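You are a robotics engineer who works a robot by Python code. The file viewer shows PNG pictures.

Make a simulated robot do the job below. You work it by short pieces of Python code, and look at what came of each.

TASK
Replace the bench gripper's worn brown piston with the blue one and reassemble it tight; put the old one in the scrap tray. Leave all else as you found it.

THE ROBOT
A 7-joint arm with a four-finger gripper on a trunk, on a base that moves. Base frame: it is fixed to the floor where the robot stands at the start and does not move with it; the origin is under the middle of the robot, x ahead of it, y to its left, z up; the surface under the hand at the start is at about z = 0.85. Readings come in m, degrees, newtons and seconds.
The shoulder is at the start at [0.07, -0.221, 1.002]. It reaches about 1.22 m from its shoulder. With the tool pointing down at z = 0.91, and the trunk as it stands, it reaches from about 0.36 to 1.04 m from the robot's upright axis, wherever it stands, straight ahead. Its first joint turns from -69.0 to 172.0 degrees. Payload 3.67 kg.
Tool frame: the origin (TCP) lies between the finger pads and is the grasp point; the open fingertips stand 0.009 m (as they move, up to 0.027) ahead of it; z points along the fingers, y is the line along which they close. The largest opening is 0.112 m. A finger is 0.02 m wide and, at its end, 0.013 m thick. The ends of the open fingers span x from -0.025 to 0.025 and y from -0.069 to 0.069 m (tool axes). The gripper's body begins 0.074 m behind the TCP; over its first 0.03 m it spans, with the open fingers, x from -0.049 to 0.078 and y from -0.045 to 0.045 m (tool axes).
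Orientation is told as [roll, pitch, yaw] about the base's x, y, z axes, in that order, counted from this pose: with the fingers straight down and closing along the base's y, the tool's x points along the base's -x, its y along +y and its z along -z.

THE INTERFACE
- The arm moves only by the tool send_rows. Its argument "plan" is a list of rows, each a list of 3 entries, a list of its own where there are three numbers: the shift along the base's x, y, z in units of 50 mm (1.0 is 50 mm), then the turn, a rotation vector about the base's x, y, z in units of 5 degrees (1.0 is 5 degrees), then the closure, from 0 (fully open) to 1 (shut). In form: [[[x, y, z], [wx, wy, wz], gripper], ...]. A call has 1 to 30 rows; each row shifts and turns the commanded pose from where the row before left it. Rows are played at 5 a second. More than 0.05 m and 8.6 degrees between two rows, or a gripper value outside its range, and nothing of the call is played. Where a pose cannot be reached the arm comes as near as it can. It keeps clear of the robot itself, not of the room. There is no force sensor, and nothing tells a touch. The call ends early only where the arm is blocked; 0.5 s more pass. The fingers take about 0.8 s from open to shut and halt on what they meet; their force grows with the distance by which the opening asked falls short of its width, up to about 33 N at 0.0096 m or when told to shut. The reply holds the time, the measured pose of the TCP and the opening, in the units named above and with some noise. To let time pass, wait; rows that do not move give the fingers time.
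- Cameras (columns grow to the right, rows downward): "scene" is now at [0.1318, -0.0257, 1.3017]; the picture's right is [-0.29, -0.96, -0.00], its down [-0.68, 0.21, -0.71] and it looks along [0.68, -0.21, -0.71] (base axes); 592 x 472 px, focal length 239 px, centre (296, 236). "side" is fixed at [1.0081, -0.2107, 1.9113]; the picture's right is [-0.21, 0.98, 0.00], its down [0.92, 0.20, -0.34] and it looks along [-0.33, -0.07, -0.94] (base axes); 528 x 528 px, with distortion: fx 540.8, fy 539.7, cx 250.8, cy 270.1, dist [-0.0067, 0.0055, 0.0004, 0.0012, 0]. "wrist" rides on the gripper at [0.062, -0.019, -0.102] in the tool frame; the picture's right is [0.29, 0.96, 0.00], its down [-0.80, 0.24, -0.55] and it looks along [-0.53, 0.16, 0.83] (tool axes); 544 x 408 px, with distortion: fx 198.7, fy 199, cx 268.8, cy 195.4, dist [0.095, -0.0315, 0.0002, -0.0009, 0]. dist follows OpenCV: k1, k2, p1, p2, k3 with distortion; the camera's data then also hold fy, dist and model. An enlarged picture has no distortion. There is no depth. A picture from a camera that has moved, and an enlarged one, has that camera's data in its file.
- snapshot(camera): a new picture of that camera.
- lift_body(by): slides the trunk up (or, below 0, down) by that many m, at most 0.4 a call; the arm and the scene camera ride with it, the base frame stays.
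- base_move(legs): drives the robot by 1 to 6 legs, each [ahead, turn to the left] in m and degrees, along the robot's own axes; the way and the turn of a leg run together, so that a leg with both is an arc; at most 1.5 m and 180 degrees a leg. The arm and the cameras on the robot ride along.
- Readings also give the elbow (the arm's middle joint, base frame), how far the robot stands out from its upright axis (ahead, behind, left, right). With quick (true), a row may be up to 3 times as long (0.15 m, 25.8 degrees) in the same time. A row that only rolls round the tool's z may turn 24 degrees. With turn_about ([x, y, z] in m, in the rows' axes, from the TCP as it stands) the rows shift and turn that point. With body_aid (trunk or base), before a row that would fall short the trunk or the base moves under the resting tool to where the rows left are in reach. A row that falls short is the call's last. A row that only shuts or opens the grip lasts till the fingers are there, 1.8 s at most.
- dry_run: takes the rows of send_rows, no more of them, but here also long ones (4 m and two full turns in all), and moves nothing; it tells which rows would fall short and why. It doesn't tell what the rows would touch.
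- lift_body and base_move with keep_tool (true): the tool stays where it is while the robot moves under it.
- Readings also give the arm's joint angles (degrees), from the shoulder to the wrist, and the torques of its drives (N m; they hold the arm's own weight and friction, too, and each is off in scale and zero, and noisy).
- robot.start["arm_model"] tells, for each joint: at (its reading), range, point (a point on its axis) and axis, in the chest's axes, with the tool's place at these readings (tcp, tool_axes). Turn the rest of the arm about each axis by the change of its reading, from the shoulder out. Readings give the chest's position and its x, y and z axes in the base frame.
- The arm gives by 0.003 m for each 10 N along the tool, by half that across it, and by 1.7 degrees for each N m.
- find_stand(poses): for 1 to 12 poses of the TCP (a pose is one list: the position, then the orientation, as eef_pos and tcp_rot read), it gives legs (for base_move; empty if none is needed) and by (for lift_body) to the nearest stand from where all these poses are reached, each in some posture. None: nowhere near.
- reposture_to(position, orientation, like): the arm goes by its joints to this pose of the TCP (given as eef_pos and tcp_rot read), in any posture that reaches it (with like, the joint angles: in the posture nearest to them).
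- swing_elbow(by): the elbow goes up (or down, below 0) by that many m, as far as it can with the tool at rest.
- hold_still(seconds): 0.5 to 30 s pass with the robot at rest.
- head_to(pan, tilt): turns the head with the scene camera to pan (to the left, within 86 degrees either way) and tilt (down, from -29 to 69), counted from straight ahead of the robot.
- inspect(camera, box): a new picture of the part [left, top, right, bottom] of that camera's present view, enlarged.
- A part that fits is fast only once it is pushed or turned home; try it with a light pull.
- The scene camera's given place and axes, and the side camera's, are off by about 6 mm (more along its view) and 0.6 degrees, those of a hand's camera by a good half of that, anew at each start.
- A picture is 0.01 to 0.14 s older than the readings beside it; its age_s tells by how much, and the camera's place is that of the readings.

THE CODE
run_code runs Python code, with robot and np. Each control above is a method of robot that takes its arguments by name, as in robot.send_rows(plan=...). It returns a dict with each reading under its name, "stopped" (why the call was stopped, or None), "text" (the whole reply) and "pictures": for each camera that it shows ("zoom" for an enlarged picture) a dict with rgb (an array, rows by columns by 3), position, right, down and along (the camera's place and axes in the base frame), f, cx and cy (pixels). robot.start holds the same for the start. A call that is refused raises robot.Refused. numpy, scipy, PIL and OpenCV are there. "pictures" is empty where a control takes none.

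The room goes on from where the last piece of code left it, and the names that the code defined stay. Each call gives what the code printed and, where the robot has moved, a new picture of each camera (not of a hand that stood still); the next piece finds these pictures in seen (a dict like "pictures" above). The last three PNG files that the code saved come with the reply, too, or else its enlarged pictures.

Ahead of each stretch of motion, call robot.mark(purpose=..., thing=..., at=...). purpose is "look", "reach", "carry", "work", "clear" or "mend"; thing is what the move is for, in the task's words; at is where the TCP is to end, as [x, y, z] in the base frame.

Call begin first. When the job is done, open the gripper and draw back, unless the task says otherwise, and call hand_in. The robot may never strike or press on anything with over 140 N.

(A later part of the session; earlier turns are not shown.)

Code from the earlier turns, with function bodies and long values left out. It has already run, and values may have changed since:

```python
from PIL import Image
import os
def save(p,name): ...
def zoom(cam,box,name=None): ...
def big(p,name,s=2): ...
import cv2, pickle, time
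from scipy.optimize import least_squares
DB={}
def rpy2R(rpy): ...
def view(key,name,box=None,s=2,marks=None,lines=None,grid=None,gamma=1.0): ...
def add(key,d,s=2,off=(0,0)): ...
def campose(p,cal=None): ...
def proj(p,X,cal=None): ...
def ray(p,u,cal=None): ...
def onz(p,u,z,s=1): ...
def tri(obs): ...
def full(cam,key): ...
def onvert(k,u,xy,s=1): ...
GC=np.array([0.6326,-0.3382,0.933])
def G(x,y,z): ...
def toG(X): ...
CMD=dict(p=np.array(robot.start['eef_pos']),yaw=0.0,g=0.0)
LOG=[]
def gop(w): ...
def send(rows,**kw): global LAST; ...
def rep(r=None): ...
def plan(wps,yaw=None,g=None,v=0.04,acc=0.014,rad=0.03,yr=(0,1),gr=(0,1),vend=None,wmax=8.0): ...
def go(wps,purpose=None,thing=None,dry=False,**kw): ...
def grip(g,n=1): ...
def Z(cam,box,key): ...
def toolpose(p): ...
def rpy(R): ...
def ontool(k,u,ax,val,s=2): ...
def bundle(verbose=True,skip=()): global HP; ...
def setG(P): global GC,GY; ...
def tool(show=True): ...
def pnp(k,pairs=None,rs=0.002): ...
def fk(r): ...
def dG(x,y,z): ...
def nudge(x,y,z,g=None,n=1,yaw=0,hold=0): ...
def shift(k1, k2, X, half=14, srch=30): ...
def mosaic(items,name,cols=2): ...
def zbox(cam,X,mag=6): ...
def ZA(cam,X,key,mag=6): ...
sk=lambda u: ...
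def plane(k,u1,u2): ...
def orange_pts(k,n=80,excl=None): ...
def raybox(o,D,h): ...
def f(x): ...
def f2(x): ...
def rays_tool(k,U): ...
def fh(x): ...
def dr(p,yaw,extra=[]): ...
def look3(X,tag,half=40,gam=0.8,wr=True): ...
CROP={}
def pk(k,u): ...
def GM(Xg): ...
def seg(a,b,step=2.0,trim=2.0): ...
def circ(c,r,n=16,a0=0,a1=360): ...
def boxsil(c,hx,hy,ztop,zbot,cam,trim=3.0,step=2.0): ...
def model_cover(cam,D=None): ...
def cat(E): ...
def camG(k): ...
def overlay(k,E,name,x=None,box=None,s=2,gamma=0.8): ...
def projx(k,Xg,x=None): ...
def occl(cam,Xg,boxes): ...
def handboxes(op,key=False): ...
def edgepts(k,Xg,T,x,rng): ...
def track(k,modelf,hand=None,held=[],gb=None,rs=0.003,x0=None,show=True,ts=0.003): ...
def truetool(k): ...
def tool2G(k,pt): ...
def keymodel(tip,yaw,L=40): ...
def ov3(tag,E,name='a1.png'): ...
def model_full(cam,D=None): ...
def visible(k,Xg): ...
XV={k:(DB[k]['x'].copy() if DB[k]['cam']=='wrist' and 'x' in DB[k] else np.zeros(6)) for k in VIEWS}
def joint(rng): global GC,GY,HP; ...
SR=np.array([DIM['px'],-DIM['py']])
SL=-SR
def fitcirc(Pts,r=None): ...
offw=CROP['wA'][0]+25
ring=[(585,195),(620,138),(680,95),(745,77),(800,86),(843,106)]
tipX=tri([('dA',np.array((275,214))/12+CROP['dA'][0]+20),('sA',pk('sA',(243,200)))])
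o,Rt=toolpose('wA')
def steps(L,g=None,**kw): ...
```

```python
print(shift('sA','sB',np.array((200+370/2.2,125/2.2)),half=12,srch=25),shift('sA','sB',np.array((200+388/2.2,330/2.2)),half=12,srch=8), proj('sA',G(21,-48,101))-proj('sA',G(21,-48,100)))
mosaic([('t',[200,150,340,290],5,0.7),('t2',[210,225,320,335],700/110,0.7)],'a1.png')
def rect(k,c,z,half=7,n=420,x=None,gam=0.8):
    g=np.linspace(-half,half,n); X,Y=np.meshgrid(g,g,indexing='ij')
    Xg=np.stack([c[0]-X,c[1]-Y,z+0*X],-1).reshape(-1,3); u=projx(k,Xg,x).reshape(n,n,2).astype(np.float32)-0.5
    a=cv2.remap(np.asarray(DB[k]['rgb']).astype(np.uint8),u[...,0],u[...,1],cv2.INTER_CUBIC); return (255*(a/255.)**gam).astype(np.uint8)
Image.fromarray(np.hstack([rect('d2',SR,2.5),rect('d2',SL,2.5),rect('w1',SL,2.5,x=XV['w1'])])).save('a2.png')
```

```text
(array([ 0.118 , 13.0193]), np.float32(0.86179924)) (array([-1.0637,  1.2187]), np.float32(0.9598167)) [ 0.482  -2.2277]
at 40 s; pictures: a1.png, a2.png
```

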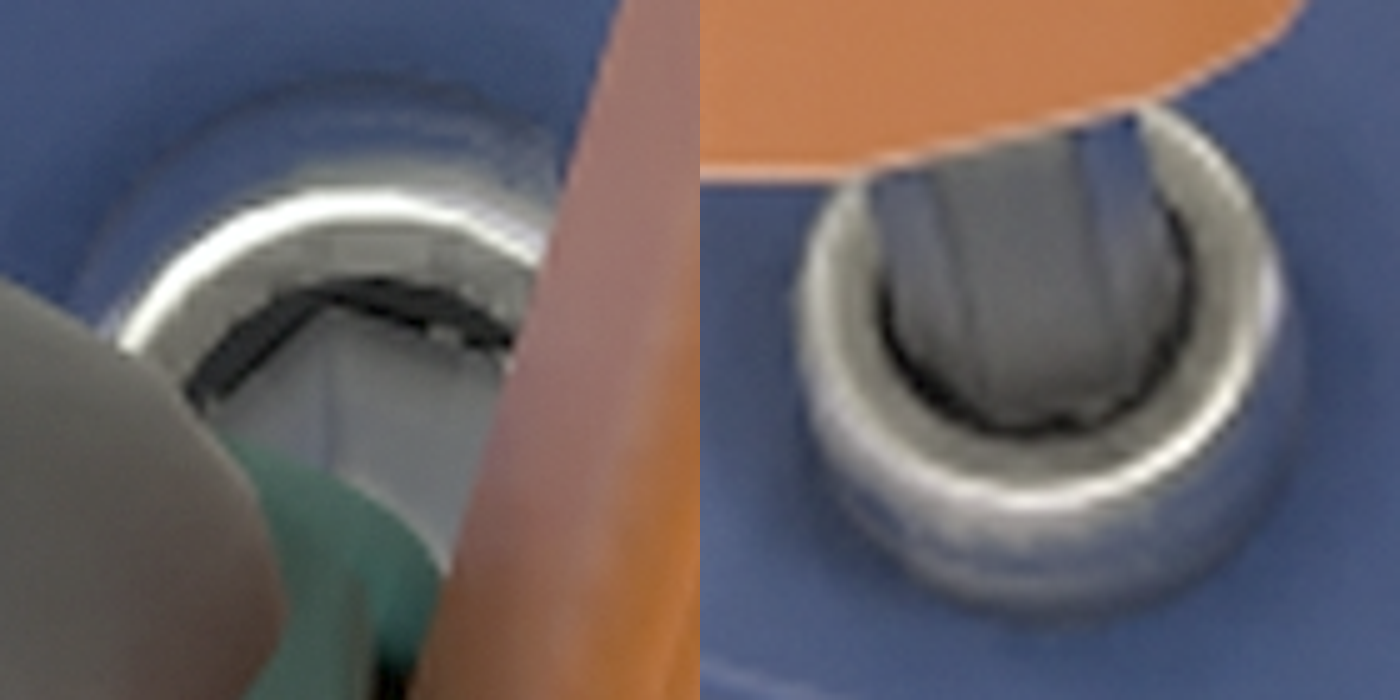

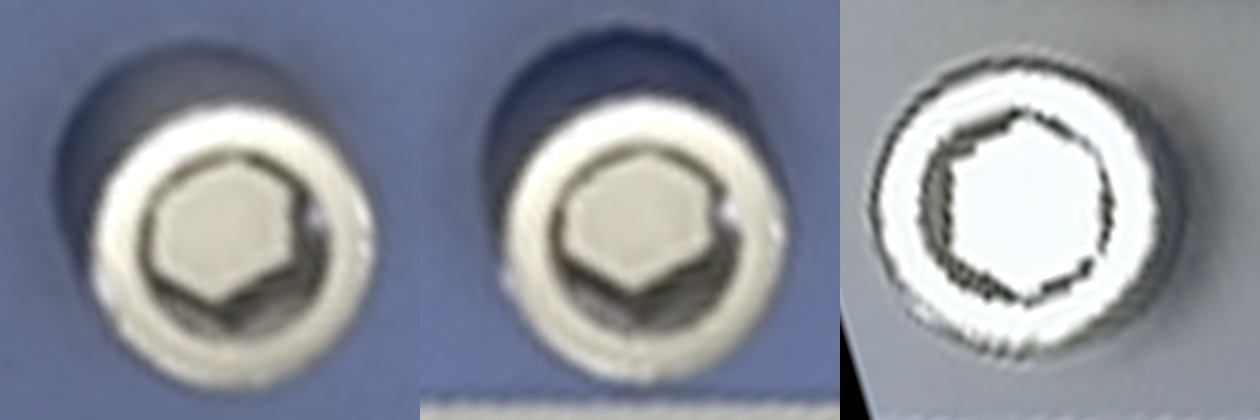

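```python
robot.mark(purpose='work',thing='loosen the rear right screw',at=list(map(float,CMD['p'])))
steps([(0,0,0,3)]*4); tool()
def lk(tag,X):
    Z('wrist',[262,116,282,131],'w'+tag); ZA('side',X,'d'+tag); ZA('scene',X,'s'+tag); u=np.round(proj('d'+tag,X)).astype(int); v=np.round(proj('s'+tag,X)).astype(int)
    mosaic([('w'+tag,[180,130,360,310],480/180,0.7),('d'+tag,[u[0]-30,u[1]-30,u[0]+30,u[1]+30],8,0.7),('s'+tag,[v[0]-40,v[1]-50,v[0]+40,v[1]+30],6,0.7)],'a1.png',cols=3)
lk('C',G(*SR,8))
```

```text
t 41.2 stop None | cmdG [ 20.7 -49.1 126.2] yaw -141.0 | measG [ 23.4 -48.  131.2] [-0.4, 0.1, -141.3] open 0.0159
   q [158.5, -11.0, -30.0, 104.6, 22.4, -63.5, 105.4] tau [25.23, -0.43, -5.55, -10.03, -0.11, 0.34, 0.09] chest z 1.0027
   tool G [ 22.05 -49.72 131.77] rpy [  -0.34    0.1  -141.44]  minus cmd [ 1.33 -0.63  5.61]
at 41 s; pictures: scene, wrist, side, a1.png
```

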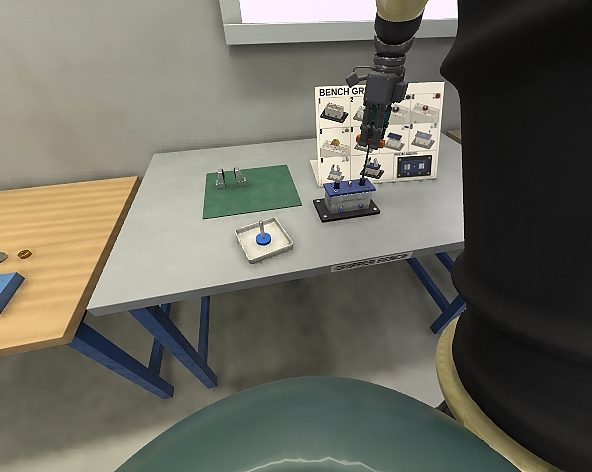

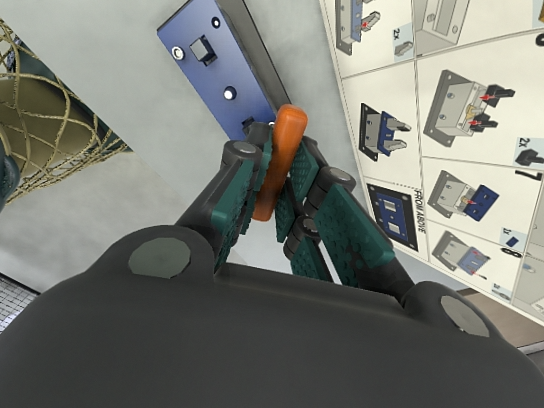

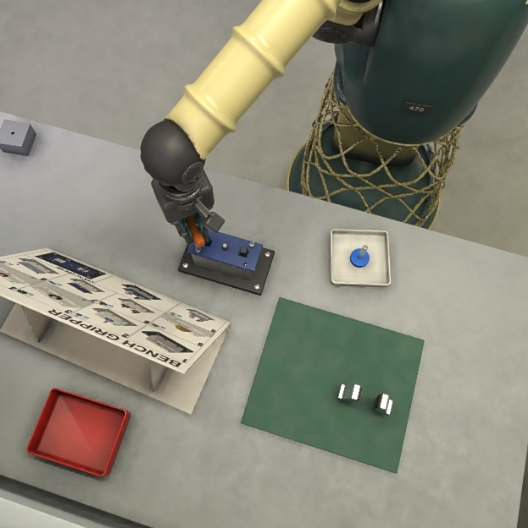

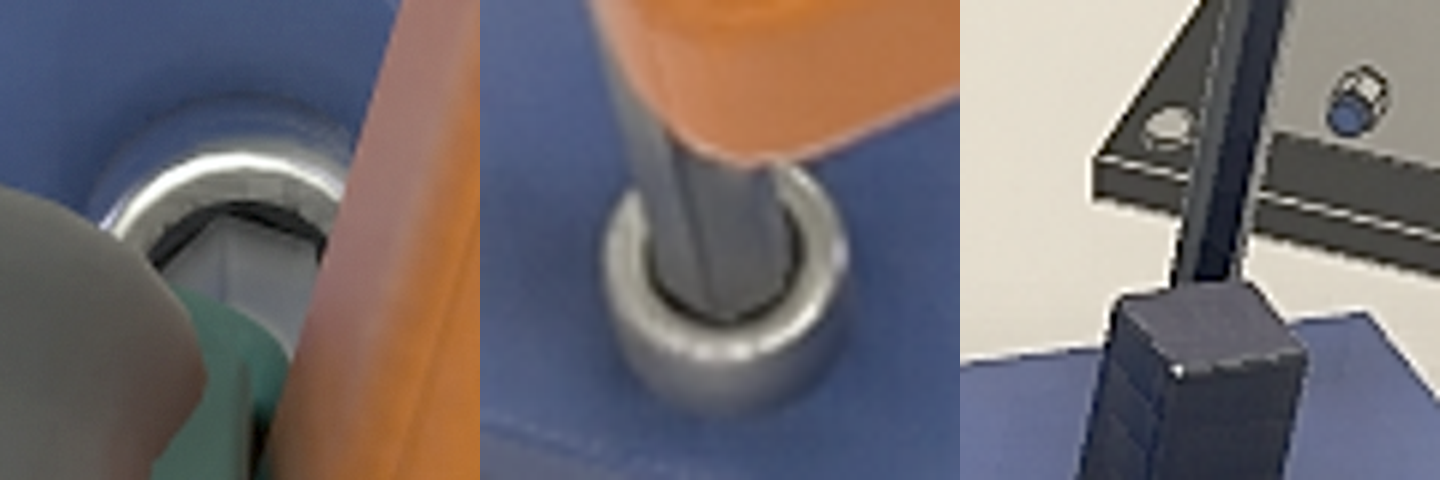

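```python
def hz(k1,k2):
    pass
steps([(0,0,0,4)]*7); tool()
lk('D',G(*SR,8))
```

```text
t 43.0 stop None | cmdG [ 20.7 -49.1 126.2] yaw -113.0 | measG [ 22.7 -49.3 128.1] [0.2, 0.3, -112.9] open 0.0159
   q [161.4, -5.3, -24.0, 104.9, 14.2, -60.6, 84.4] tau [25.34, -2.98, -4.97, -12.24, -0.33, 0.25, -0.07] chest z 1.0026
   tool G [ 21.59 -48.49 129.35] rpy [   0.06    0.42 -113.07]  minus cmd [0.87 0.6  3.2 ]
at 43 s; pictures: scene, wrist, side, a1.png
```

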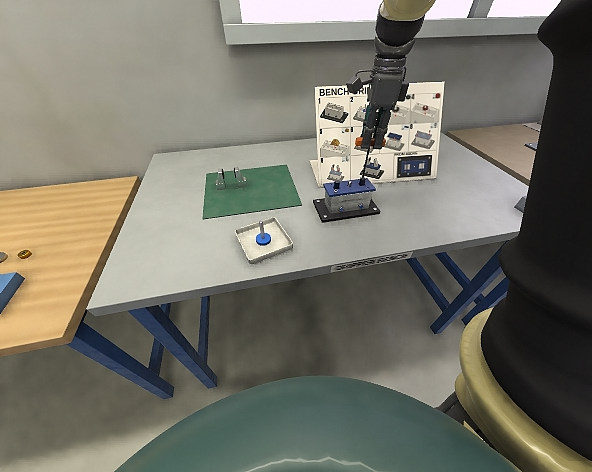

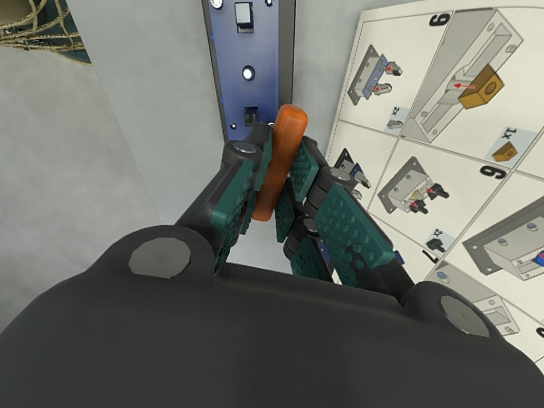

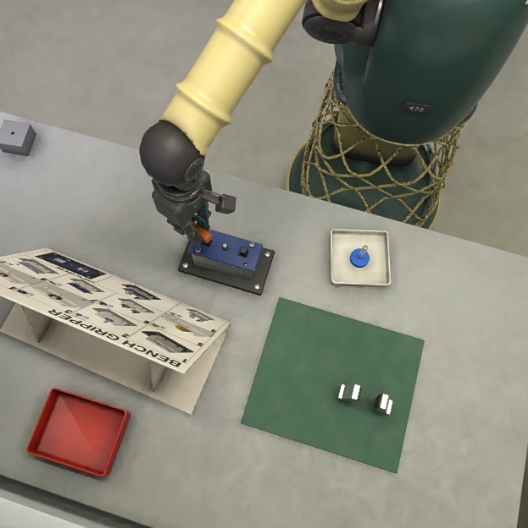

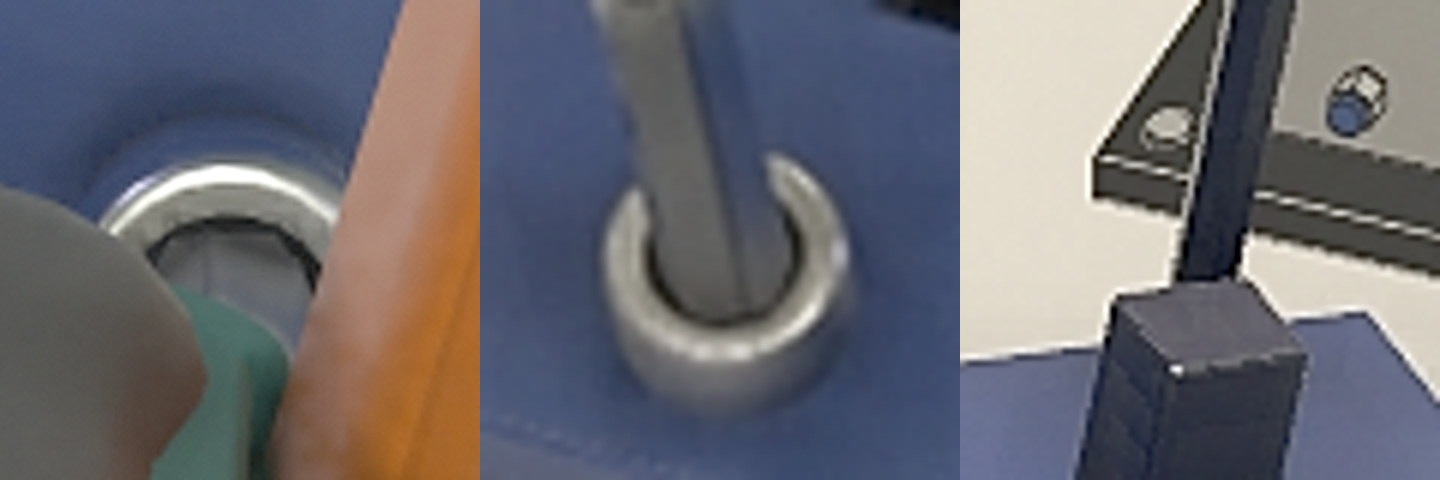

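```python
steps([(0,0,0,4)]*4); tool()
lk('E',G(*SR,8))
```

```text
t 44.1 stop None | cmdG [ 20.7 -49.1 126.2] yaw -97.0 | measG [ 23.  -49.2 129.3] [0.3, 0.7, -97.0] open 0.0159
   q [163.0, -1.6, -20.8, 105.0, 9.4, -59.8, 72.7] tau [26.24, -5.36, -3.35, -12.25, -0.45, -0.34, -0.06] chest z 1.0026
   tool G [ 21.47 -49.77 128.74] rpy [  0.27   0.78 -96.9 ]  minus cmd [ 0.76 -0.67  2.59]
at 44 s; pictures: scene, wrist, side, a1.png
```

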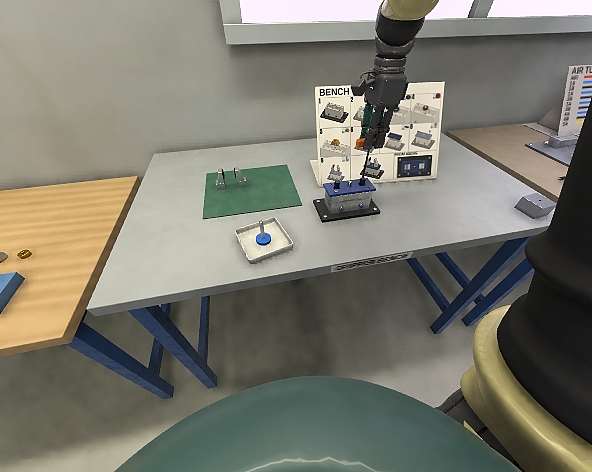

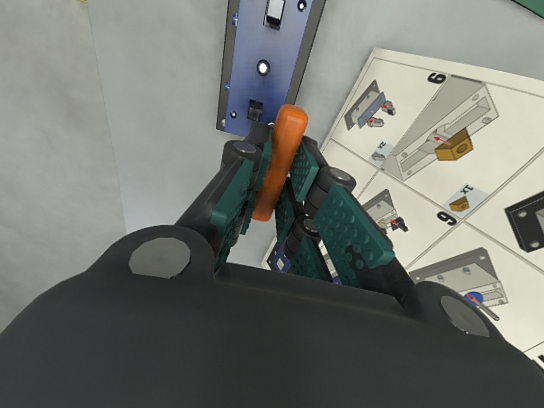

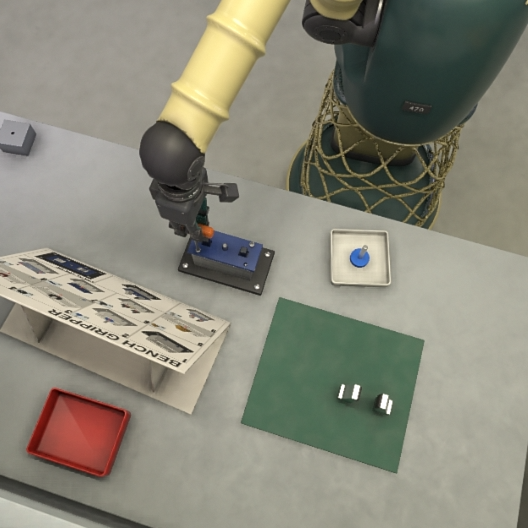

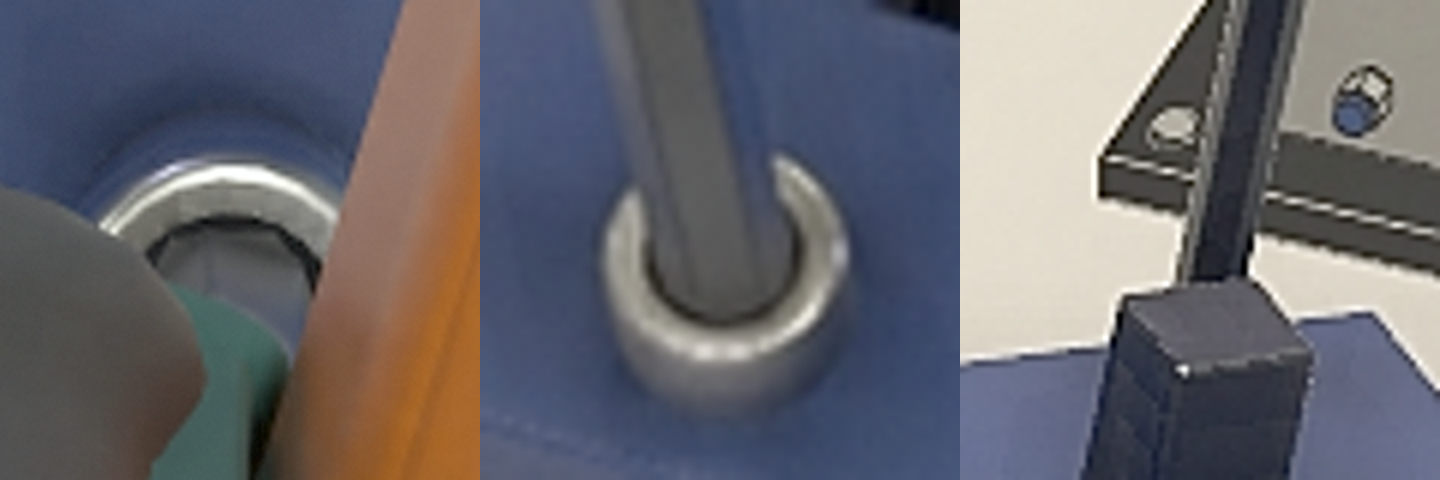

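```python
r=steps([(-1.3,0.3,0.8,8),(0,0,0,14)]+[(0,0,0,20)]*9+[(0,0,0,12),(0,0,0,6)]); tool()
print([l for l in r['text'].split('\n') if 'allow' in l])
lk('F',G(*SR,8))
```

```text
t 47.3 stop None | cmdG [ 19.4 -48.8 127. ] yaw 123.0 | measG [ 22.6 -48.7 129.2] [-0.2, 0.5, 123.1] open 0.0159
   q [161.8, 45.7, 23.7, 105.2, -50.1, -79.0, -95.3] tau [24.04, -24.61, 12.65, -9.27, 0.37, -0.65, 0.08] chest z 1.0026
   tool G [ 22.19 -48.65 129.23] rpy [ -0.32   0.61 123.05]  minus cmd [2.77 0.14 2.28]
["joints allow a turn about the tool's z of: [280.0, -80.0]"]
at 47 s; pictures: scene, wrist, side, a1.png
```

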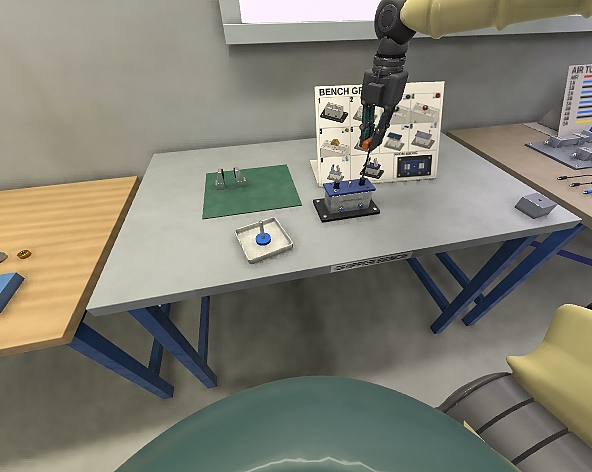

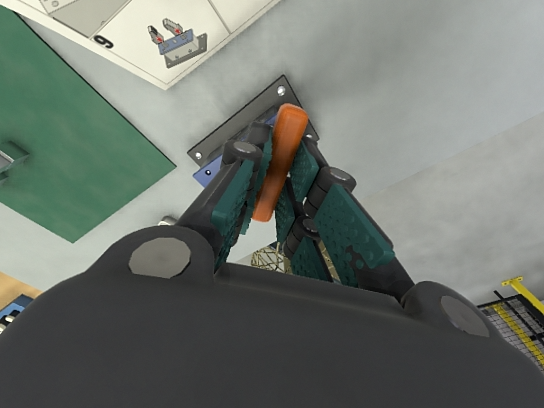

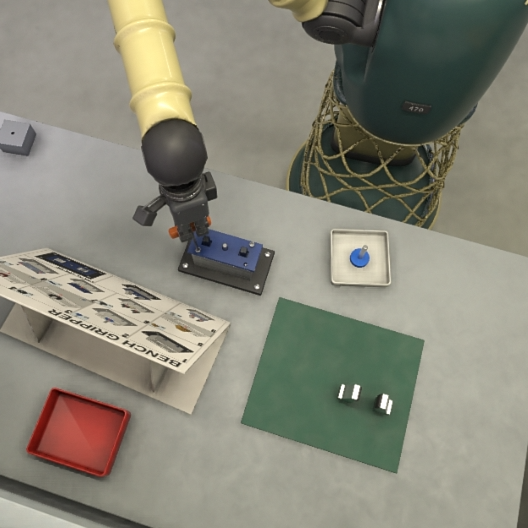

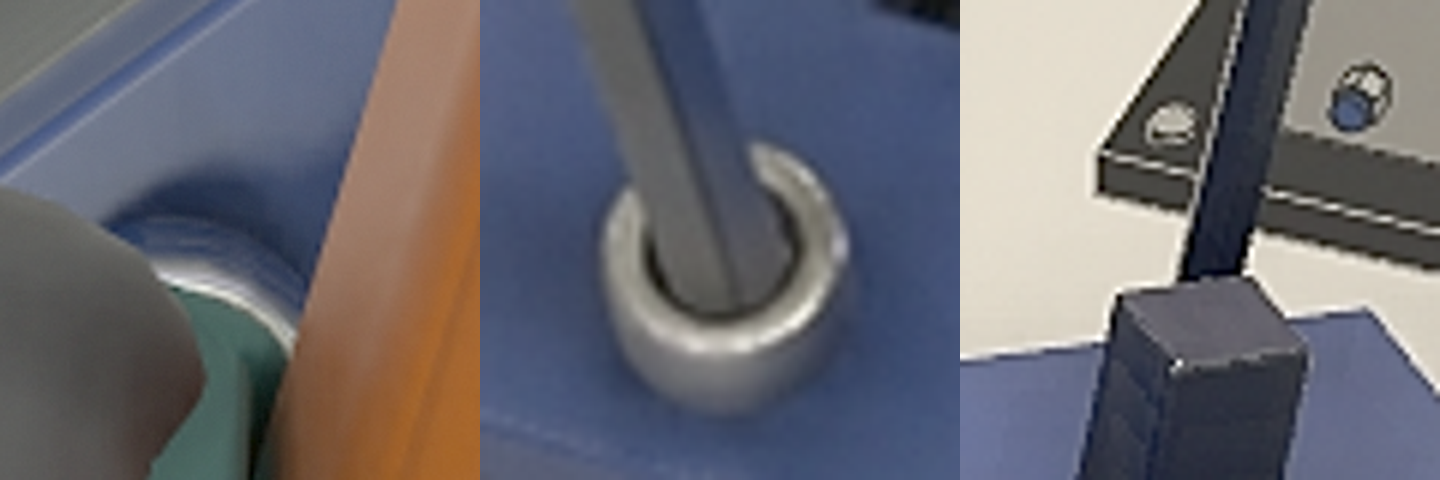

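```python
steps([(-1.2,-0.8,0.3,8),(0,0,0,15),(0,0,0,10),(0,0,0,4)]); tool()
lk('G',G(*SR,8)); os.rename('a1.png','a2.png')
Z('wrist',[150,40,390,220],'wG2')
steps([(0,0,3,0),(0,0,3.5,0),(0,0,0,0),(0,0,0,-10)]+[(0,0,0,-23)]*12+[(0,0,0,-14)]); tool()
lk('H',G(*SR,8))
```

```text
t 48.6 stop None | cmdG [ 18.2 -49.6 127.3] yaw 160.0 | measG [ 23.3 -49.5 129.5] [-0.3, 1.1, 160.2] open 0.0159
   q [158.8, 50.6, 30.4, 105.7, -54.8, -82.7, -128.7] tau [24.0, -25.05, 11.71, -7.16, 0.68, -1.43, -0.12] chest z 1.0026
   tool G [ 20.21 -48.78 130.02] rpy [ -0.36   1.27 160.22]  minus cmd [2.   0.81 2.76]
t 53.2 stop None | cmdG [ 18.2 -49.6 133.8] yaw -140.0 | measG [ 21.  -50.6 134.5] [0.0, -0.1, -140.0] open 0.0159
   q [159.1, -10.9, -29.7, 104.6, 21.5, -63.4, 104.6] tau [29.68, -1.25, -6.85, -14.12, 0.0, -0.05, -0.12] chest z 1.0011
   tool G [ 18.49 -49.13 134.81] rpy [  -0.03   -0.12 -139.98]  minus cmd [0.27 0.46 1.05]
at 53 s; pictures: scene, wrist, side, a2.png, a1.png
```

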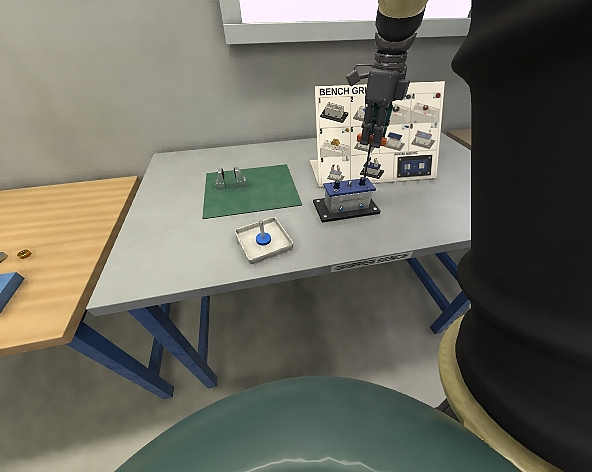

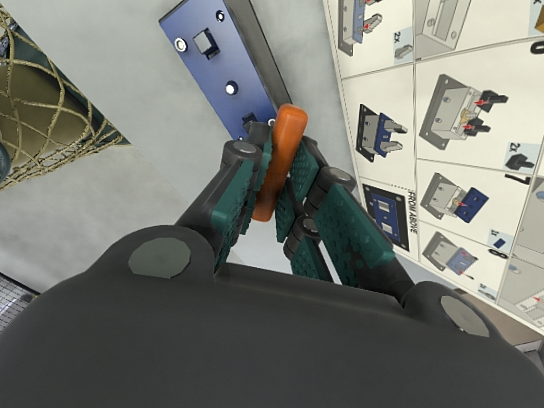

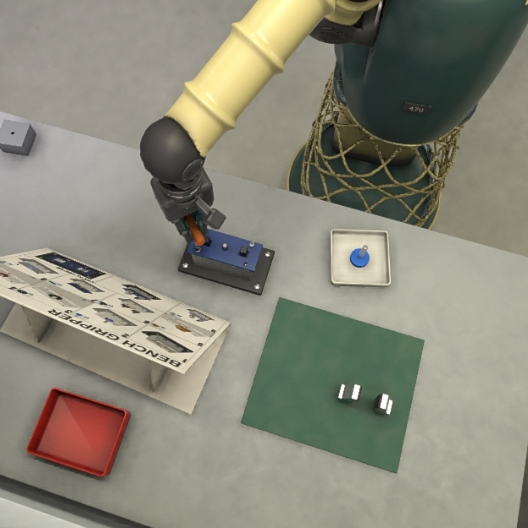

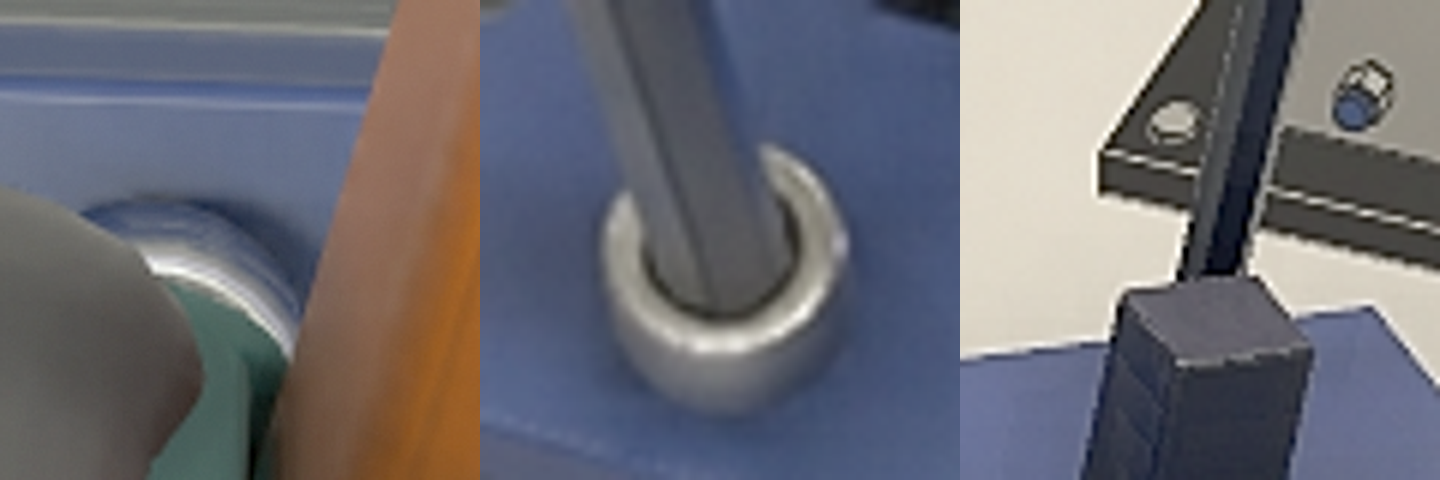

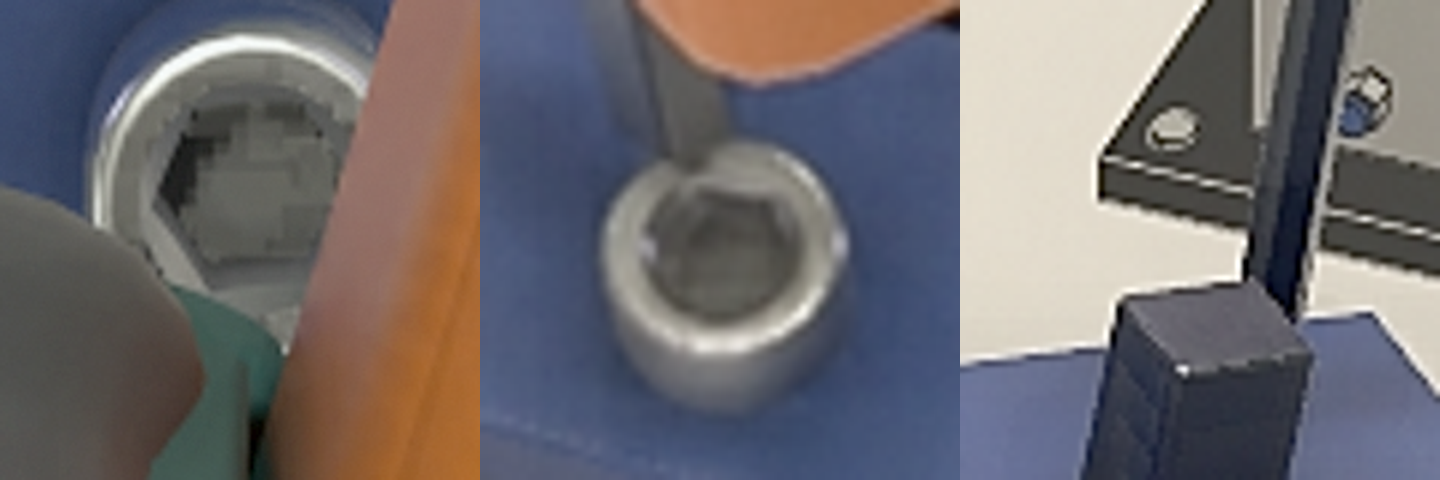

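```python
def lk(tag,X):
    Z('wrist',[262,116,282,131],'w'+tag); ZA('side',X,'d'+tag); ZA('scene',X,'s'+tag); lkshow(tag,X)
def lkshow(tag,X):
    u=np.round(proj('d'+tag,X)).astype(int); v=np.round(proj('s'+tag,X)).astype(int)
    CROP['w'+tag]=(np.array([180,130]),480/180,np.array([0,0])); CROP['d'+tag]=(u-30,8,np.array([480,0])); CROP['s'+tag]=(v-[40,50],6,np.array([960,0]))
    mosaic([('w'+tag,[180,130,360,310],480/180,0.7),('d'+tag,[u[0]-30,u[1]-30,u[0]+30,u[1]+30],8,0.7),('s'+tag,[v[0]-40,v[1]-50,v[0]+40,v[1]+30],6,0.7)],'a1.png',cols=3)
def tiltv(r=None):
    R=rpy2R((r or LAST)['tcp_rot']); return np.round(np.degrees((toG(GC+R[:,2])/1000)[:2]),2)
for tag in 'GH': lkshow(tag,G(*SR,8))
def headfit(k,pts,z,r=4.9,c0=None):
    Q=np.array([ontool(k,pk(k,u),2,z,1) for u in pts])[:,:2]
    s=least_squares(lambda c:np.linalg.norm(Q-c,axis=1)-r,c0 if c0 is not None else [0,0]); return s.x
KL=126.0
inG=headfit('wG',[(150,250),(190,251),(230,265),(270,295),(297,328)],KL-3.0,4.7); inE=headfit('wE',[(100,225),(140,183),(190,163),(240,160),(290,174),(335,212)],KL-3.0,4.7)
nowH=headfit('wH',[(93,210),(105,125),(150,62),(240,32),(320,50),(365,85)],KL+2.2,4.7,[4,0])
print('engaged E',inE,'engaged G',inG,'now',nowH)
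def t2G(v,yaw=None):
    R=rpy2R([0,0,CMD['yaw'] if yaw is None else yaw]); return toG(GC+R@np.r_[v[:2],0]/1000)[:2]
print('move by wrist',t2G(nowH-inG))
head=toG(onz('dH',pk('dH',(725,248)),GC[2]+0.0067)); tip=toG(onz('dH',pk('dH',(674,124)),GC[2]+0.0089)); print(head,tip,head-tip)
o,d=ray('sH',pk('sH',(1283,250))); print([np.round(toG(onz('sH',pk('sH',(1283,250)),GC[2]+z/1000)),1) for z in (10,12,14)])
for c,r in LOG[-8:]: print(round(c['yaw']),tiltv(r))
```

```text
Traceback (most recent call last):
  File "code56", line 15, in <module>
    inG=headfit('wG',[(150,250),(190,251),(230,265),(270,295),(297,328)],KL-3.0,4.7); inE=headfit('wE',[(100,225),(140,183),(190,163),(240,160),(290,174),(335,212)],KL-3.0,4.7)
                                                                                          ~~~~~~~^^^^^^^^^^^^^^^^^^^^^^^^^^^^^^^^^^^^^^^^^^^^^^^^^^^^^^^^^^^^^^^^^^^^^^^^^^^^^^^
  File "code56", line 12, in headfit
    Q=np.array([ontool(k,pk(k,u),2,z,1) for u in pts])[:,:2]
                         ~~^^^^^
  File "code42", line 17, in pk
    off,s,po=CROP[k]; return (np.array(u)-po)/s+off
             ~~~~^^^
KeyError: 'wE'
at 53 s; pictures: a1.png
```

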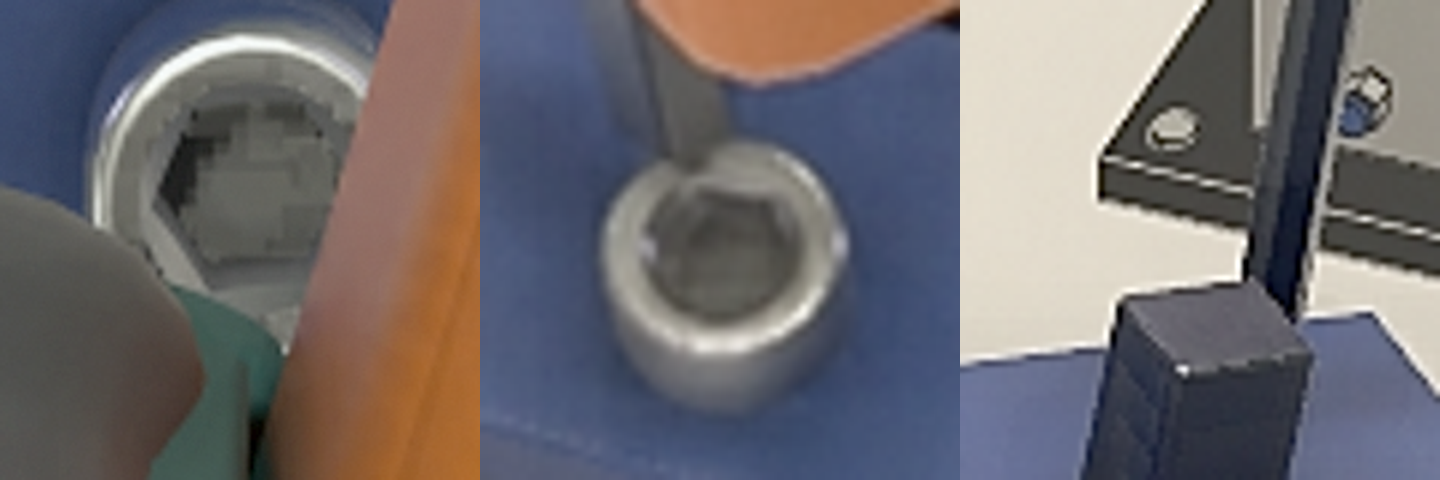

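```python
CROP['wE']=CROP['wG']
inE=headfit('wE',[(100,225),(140,183),(190,163),(240,160),(290,174),(335,212)],KL-3.0,4.7)
nowH=headfit('wH',[(93,210),(105,125),(150,62),(240,32),(320,50),(365,85)],KL+2.2,4.7,[4,0])
print('engaged E',inE,'engaged G',inG,'now',nowH)
def t2G(v,yaw=None):
    R=rpy2R([0,0,CMD['yaw'] if yaw is None else yaw]); return toG(GC+R@np.r_[v[:2],0]/1000)[:2]
print('move by wrist',t2G(nowH-inG))
head=toG(onz('dH',pk('dH',(725,248)),GC[2]+0.0067)); tip=toG(onz('dH',pk('dH',(674,124)),GC[2]+0.0089)); print(head,tip,head-tip)
print([np.round(toG(onz('sH',pk('sH',(1283,250)),GC[2]+z/1000)),1) for z in (10,12,14)])
for c,r in LOG[-8:]: print(round(c['yaw']),tiltv(r))
```

```text
engaged E [ 1.2362 -0.5396] engaged G [-1.6258 -1.6091] now [ 3.7408 -0.4475]
move by wrist [4.6119 2.98  ]
[ 21.0263 -47.7415   6.7   ] [ 17.3457 -50.9741   8.9   ] [ 3.6806  3.2326 -2.2   ]
[array([ 23.7, -55.6,  10. ]), array([ 20.7, -53.9,  12. ]), array([ 17.7, -52.1,  14. ])]
-153 [-0.02  0.22]
-153 [0.01 0.36]
-141 [-0.2   0.36]
-113 [0.28 0.22]
-97 [0.32 0.69]
123 [ 0.47 -0.27]
160 [1.14 0.01]
-140 [-0.07 -0.07]
at 53 s; pictures: none, as the robot has not moved
```

```python
steps([(2.1,1.7,0,-2),(2.0,1.7,0,-2),(0,0,0,0),(0,0,-2,0),(0,0,-2,0),(0,0,-2.2,0),(0,0,0,3),(0,0,0,4),(0,0,0,4)]); tool(); print(tiltv())
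lk('I',G(*SR,8))
```

```text
t 55.3 stop None | cmdG [ 22.3 -46.2 127.6] yaw -133.0 | measG [ 24.4 -47.3 132.9] [0.0, 0.1, -133.4] open 0.0159
   q [159.4, -9.6, -28.1, 104.4, 19.9, -62.8, 99.7] tau [23.1, -0.87, -4.07, -9.25, 0.17, 0.1, -0.11] chest z 1.0018
   tool G [ 22.3  -47.27 132.85] rpy [  -0.1     0.09 -133.18]  minus cmd [-0.02 -1.08  5.3 ]
[0.06 0.08]
at 55 s; pictures: scene, wrist, side, a1.png
```

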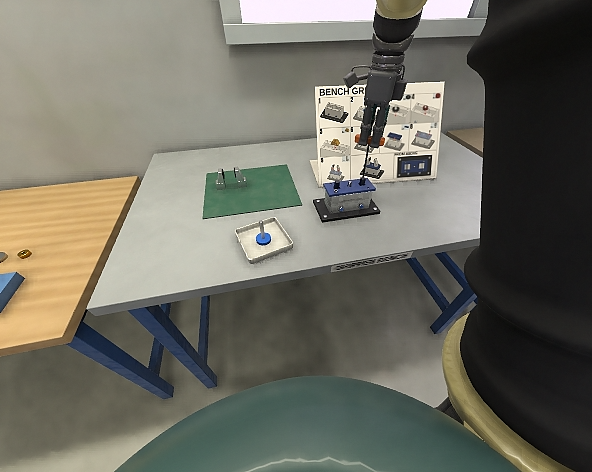

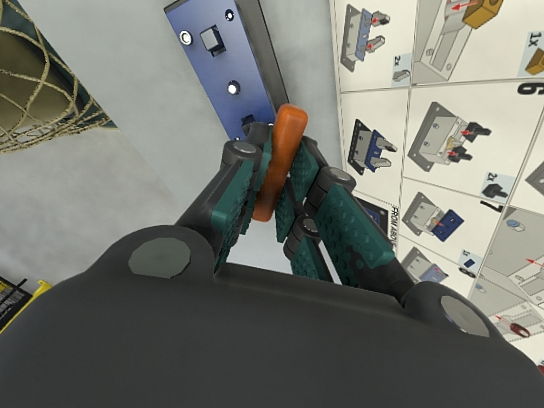

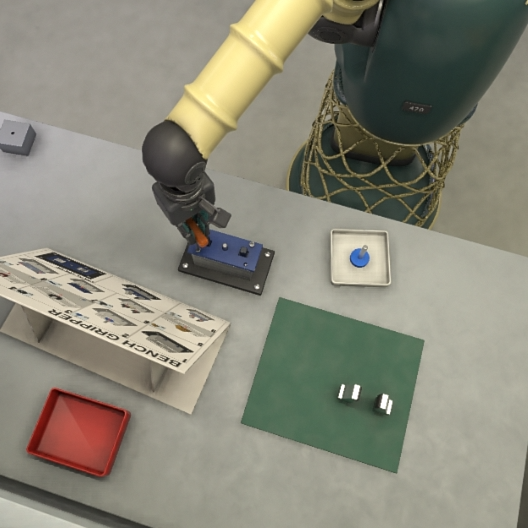

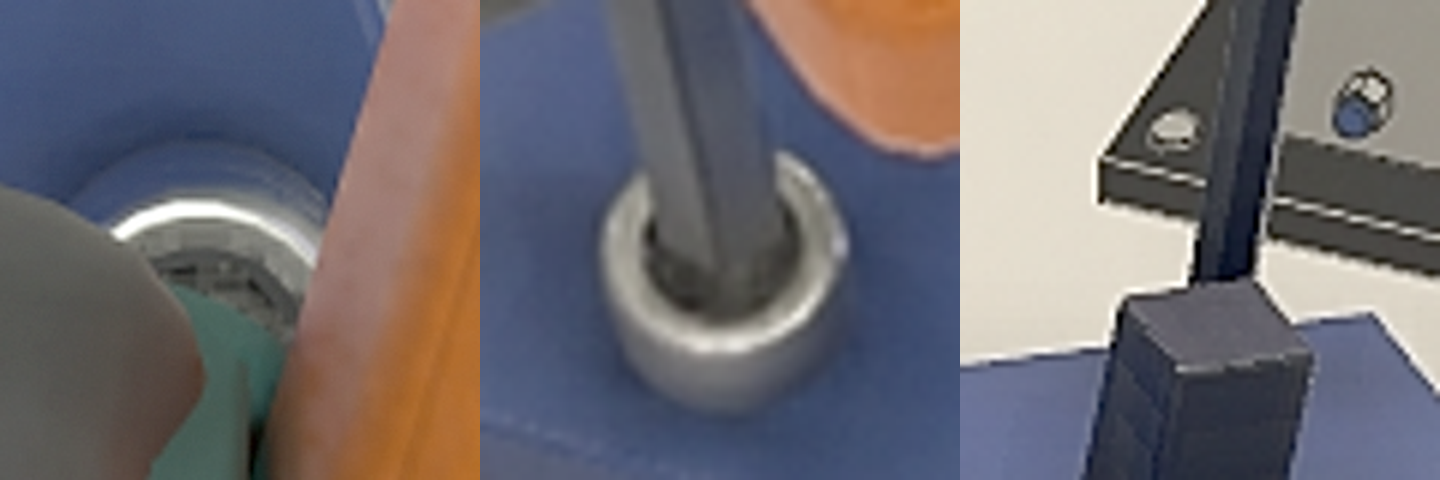

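```python
head=toG(onz('dI',pk('dI',(725,248)),GC[2]+0.0067)); tip=toG(onz('dI',pk('dI',(719,222)),GC[2]+0.0067)); print(head-tip)
print(headfit('wI',[(112,232),(150,206),(200,198),(260,210),(318,252)],KL,4.7))
print([np.round(toG(onz('sI',pk('sI',(1229,250)),GC[2]+z/1000)),1) for z in (10,12,14)])
print([np.round(toG(onz('sE',np.array((1219-960,250))/6+np.round(proj('sE',G(*SR,8)))-[40,50],GC[2]+z/1000)),1) for z in (10,12,14)])
steps([(0,0,2.5,0),(0,0,2.5,-2),(1.0,0.2,0,-6),(0,0,0,-3),(0,0,0,0)]); tool()
lk('J',G(*SR,8))
```

```text
[0.9916 0.5973 0.    ]
[-0.6442 -0.5622]
[array([ 24.7, -51.5,  10. ]), array([ 21.6, -49.8,  12. ]), array([ 18.6, -48. ,  14. ])]
[array([ 24.7, -50.5,  10. ]), array([ 21.6, -48.8,  12. ]), array([ 18.6, -47.1,  14. ])]
t 57.3 stop None | cmdG [ 23.3 -46.  132.6] yaw -144.0 | measG [ 24.4 -45.4 131.6] [0.2, -0.1, -143.8] open 0.0159
   q [158.5, -11.6, -30.0, 104.4, 22.5, -63.5, 108.1] tau [30.26, -1.39, -6.83, -13.37, 0.08, -0.13, -0.01] chest z 1.0017
   tool G [ 22.95 -46.   133.59] rpy [   0.08    0.02 -143.86]  minus cmd [-0.37 -0.01  1.04]
at 57 s; pictures: scene, wrist, side, a1.png
```

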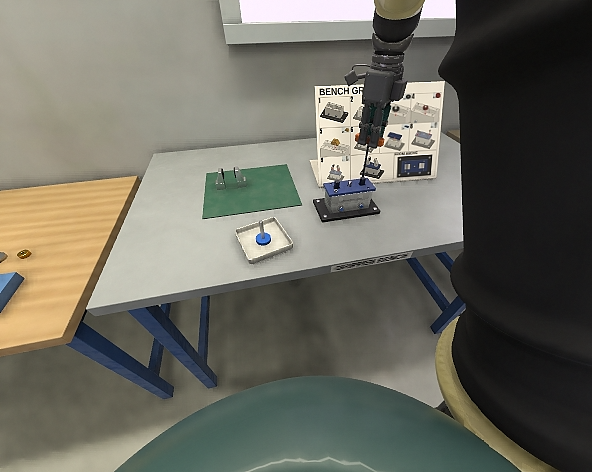

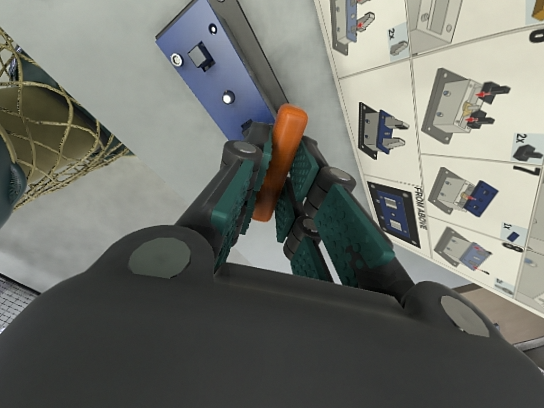

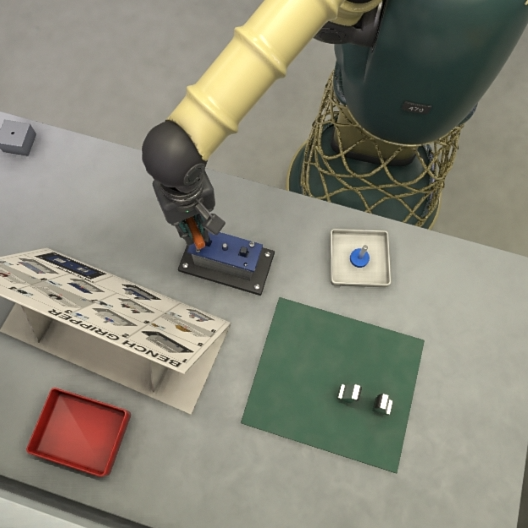

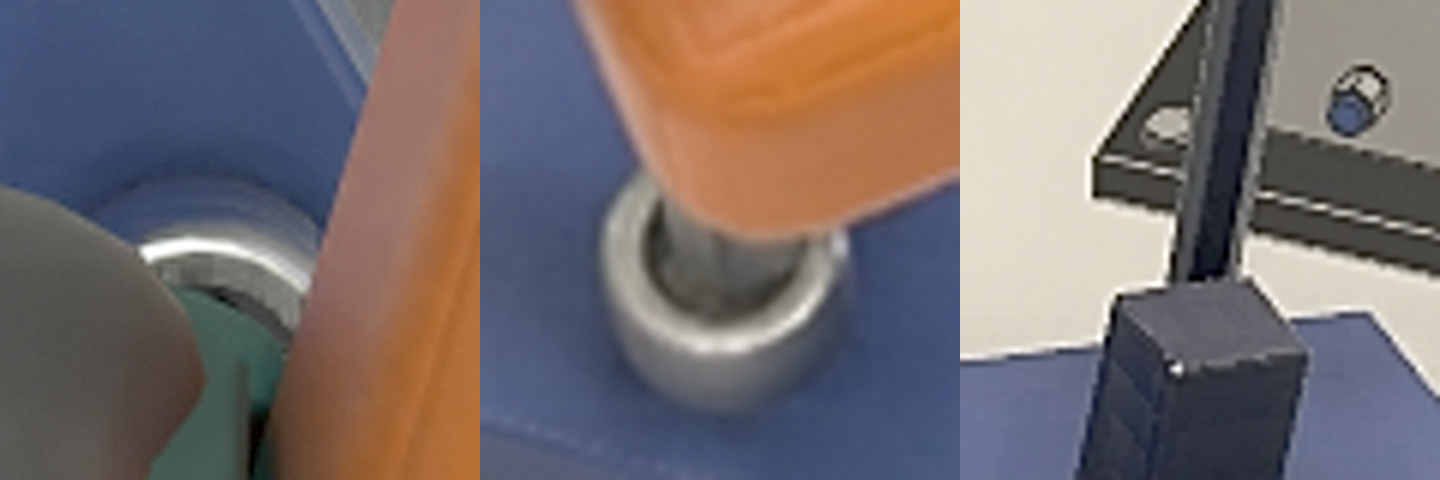

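```python
steps([(0,0,-2,0),(0,0,-2.3,0),(0,0,0,3),(0,0,0,4),(0,0,0,4),(0,0,0,4)]); tool(); print(tiltv())
lk('K',G(*SR,8))
```

```text
t 58.9 stop None | cmdG [ 23.3 -46.  128.3] yaw -129.0 | measG [ 26.1 -44.4 128.7] [-0.2, -0.4, -129.1] open 0.0159
   q [159.6, -8.7, -26.9, 104.2, 18.3, -62.4, 97.2] tau [27.22, -1.04, -5.24, -13.4, 0.33, 0.44, 0.0] chest z 1.0017
   tool G [ 23.65 -46.68 129.93] rpy [  -0.17   -0.37 -129.16]  minus cmd [ 0.34 -0.69  1.67]
[-0.39 -0.22]
at 59 s; pictures: scene, wrist, side, a1.png
```

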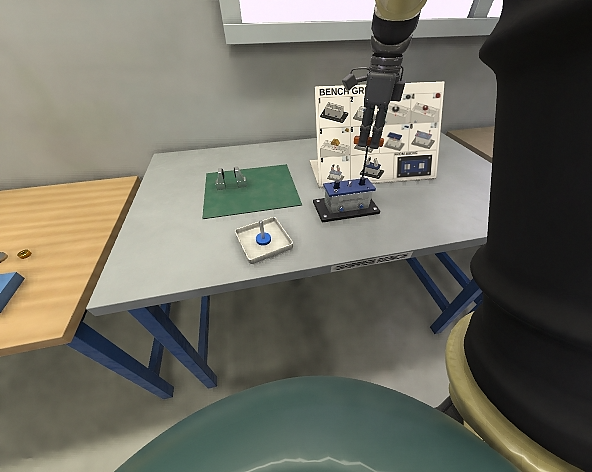

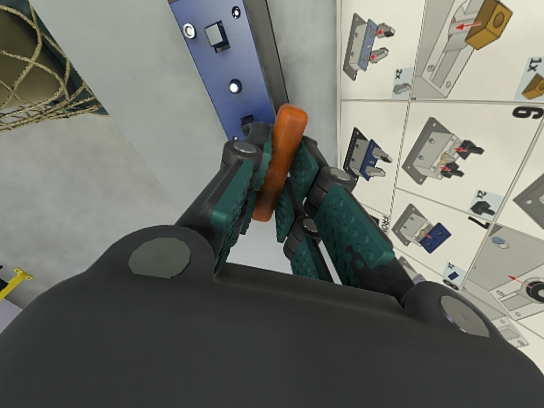

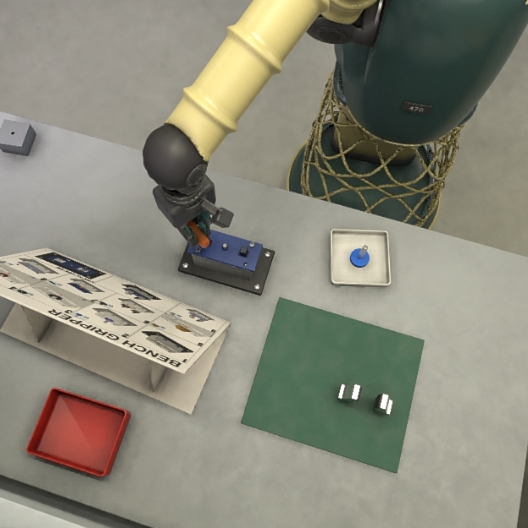

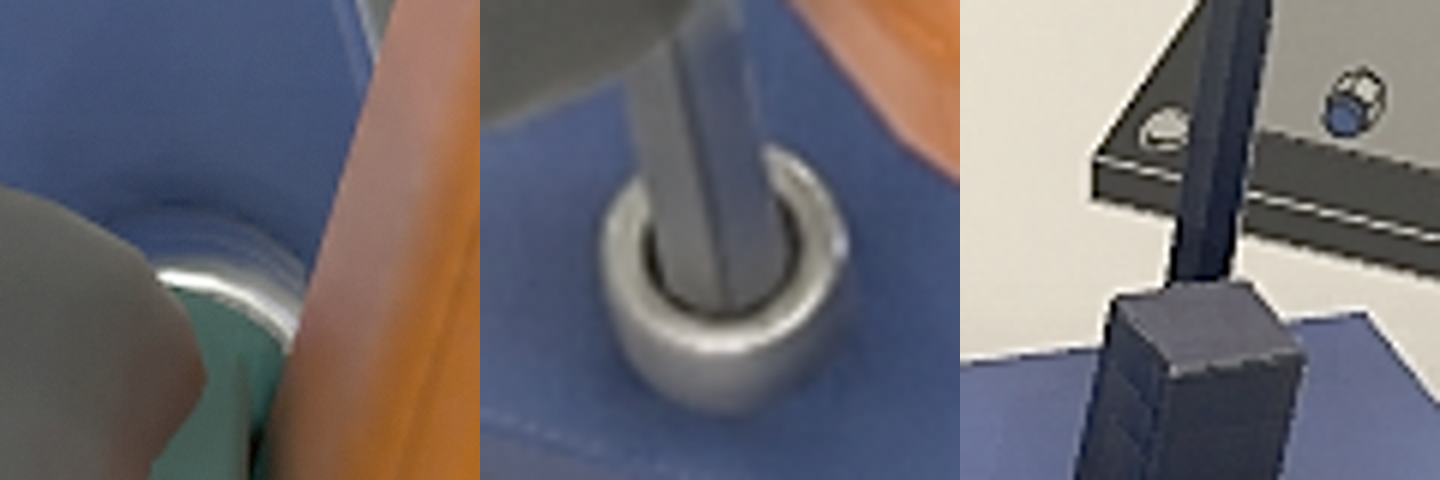

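```python
def rolls(total,peak=22):
    s=np.sign(total); T=abs(total)
    for n in range(1,40):
        w=np.array([min(peak,8*(i+1),8*(n-i)) for i in range(n)],float)
        if w.sum()>=T: break
    return [(0,0,0,float(s*v)) for v in w*T/w.sum()]
steps([(-1.2,-1.0,0,6),(-1.2,-1.0,0.3,8)]+rolls(160+115)); tool(); print(tiltv())
lk('L',G(*SR,8))
```

```text
t 62.6 stop None | cmdG [ 20.9 -48.  128.6] yaw 160.0 | measG [ 22.8 -47.7 130.5] [-0.3, 0.0, 159.9] open 0.0159
   q [157.9, 50.3, 30.9, 104.6, -53.9, -83.6, -129.0] tau [25.86, -24.67, 13.92, -9.74, -0.26, -0.1, 0.01] chest z 1.0024
   tool G [ 23.41 -48.41 130.21] rpy [ -0.36   0.14 159.96]  minus cmd [ 2.49 -0.42  1.66]
[0.08 0.29]
at 63 s; pictures: scene, wrist, side, a1.png
```

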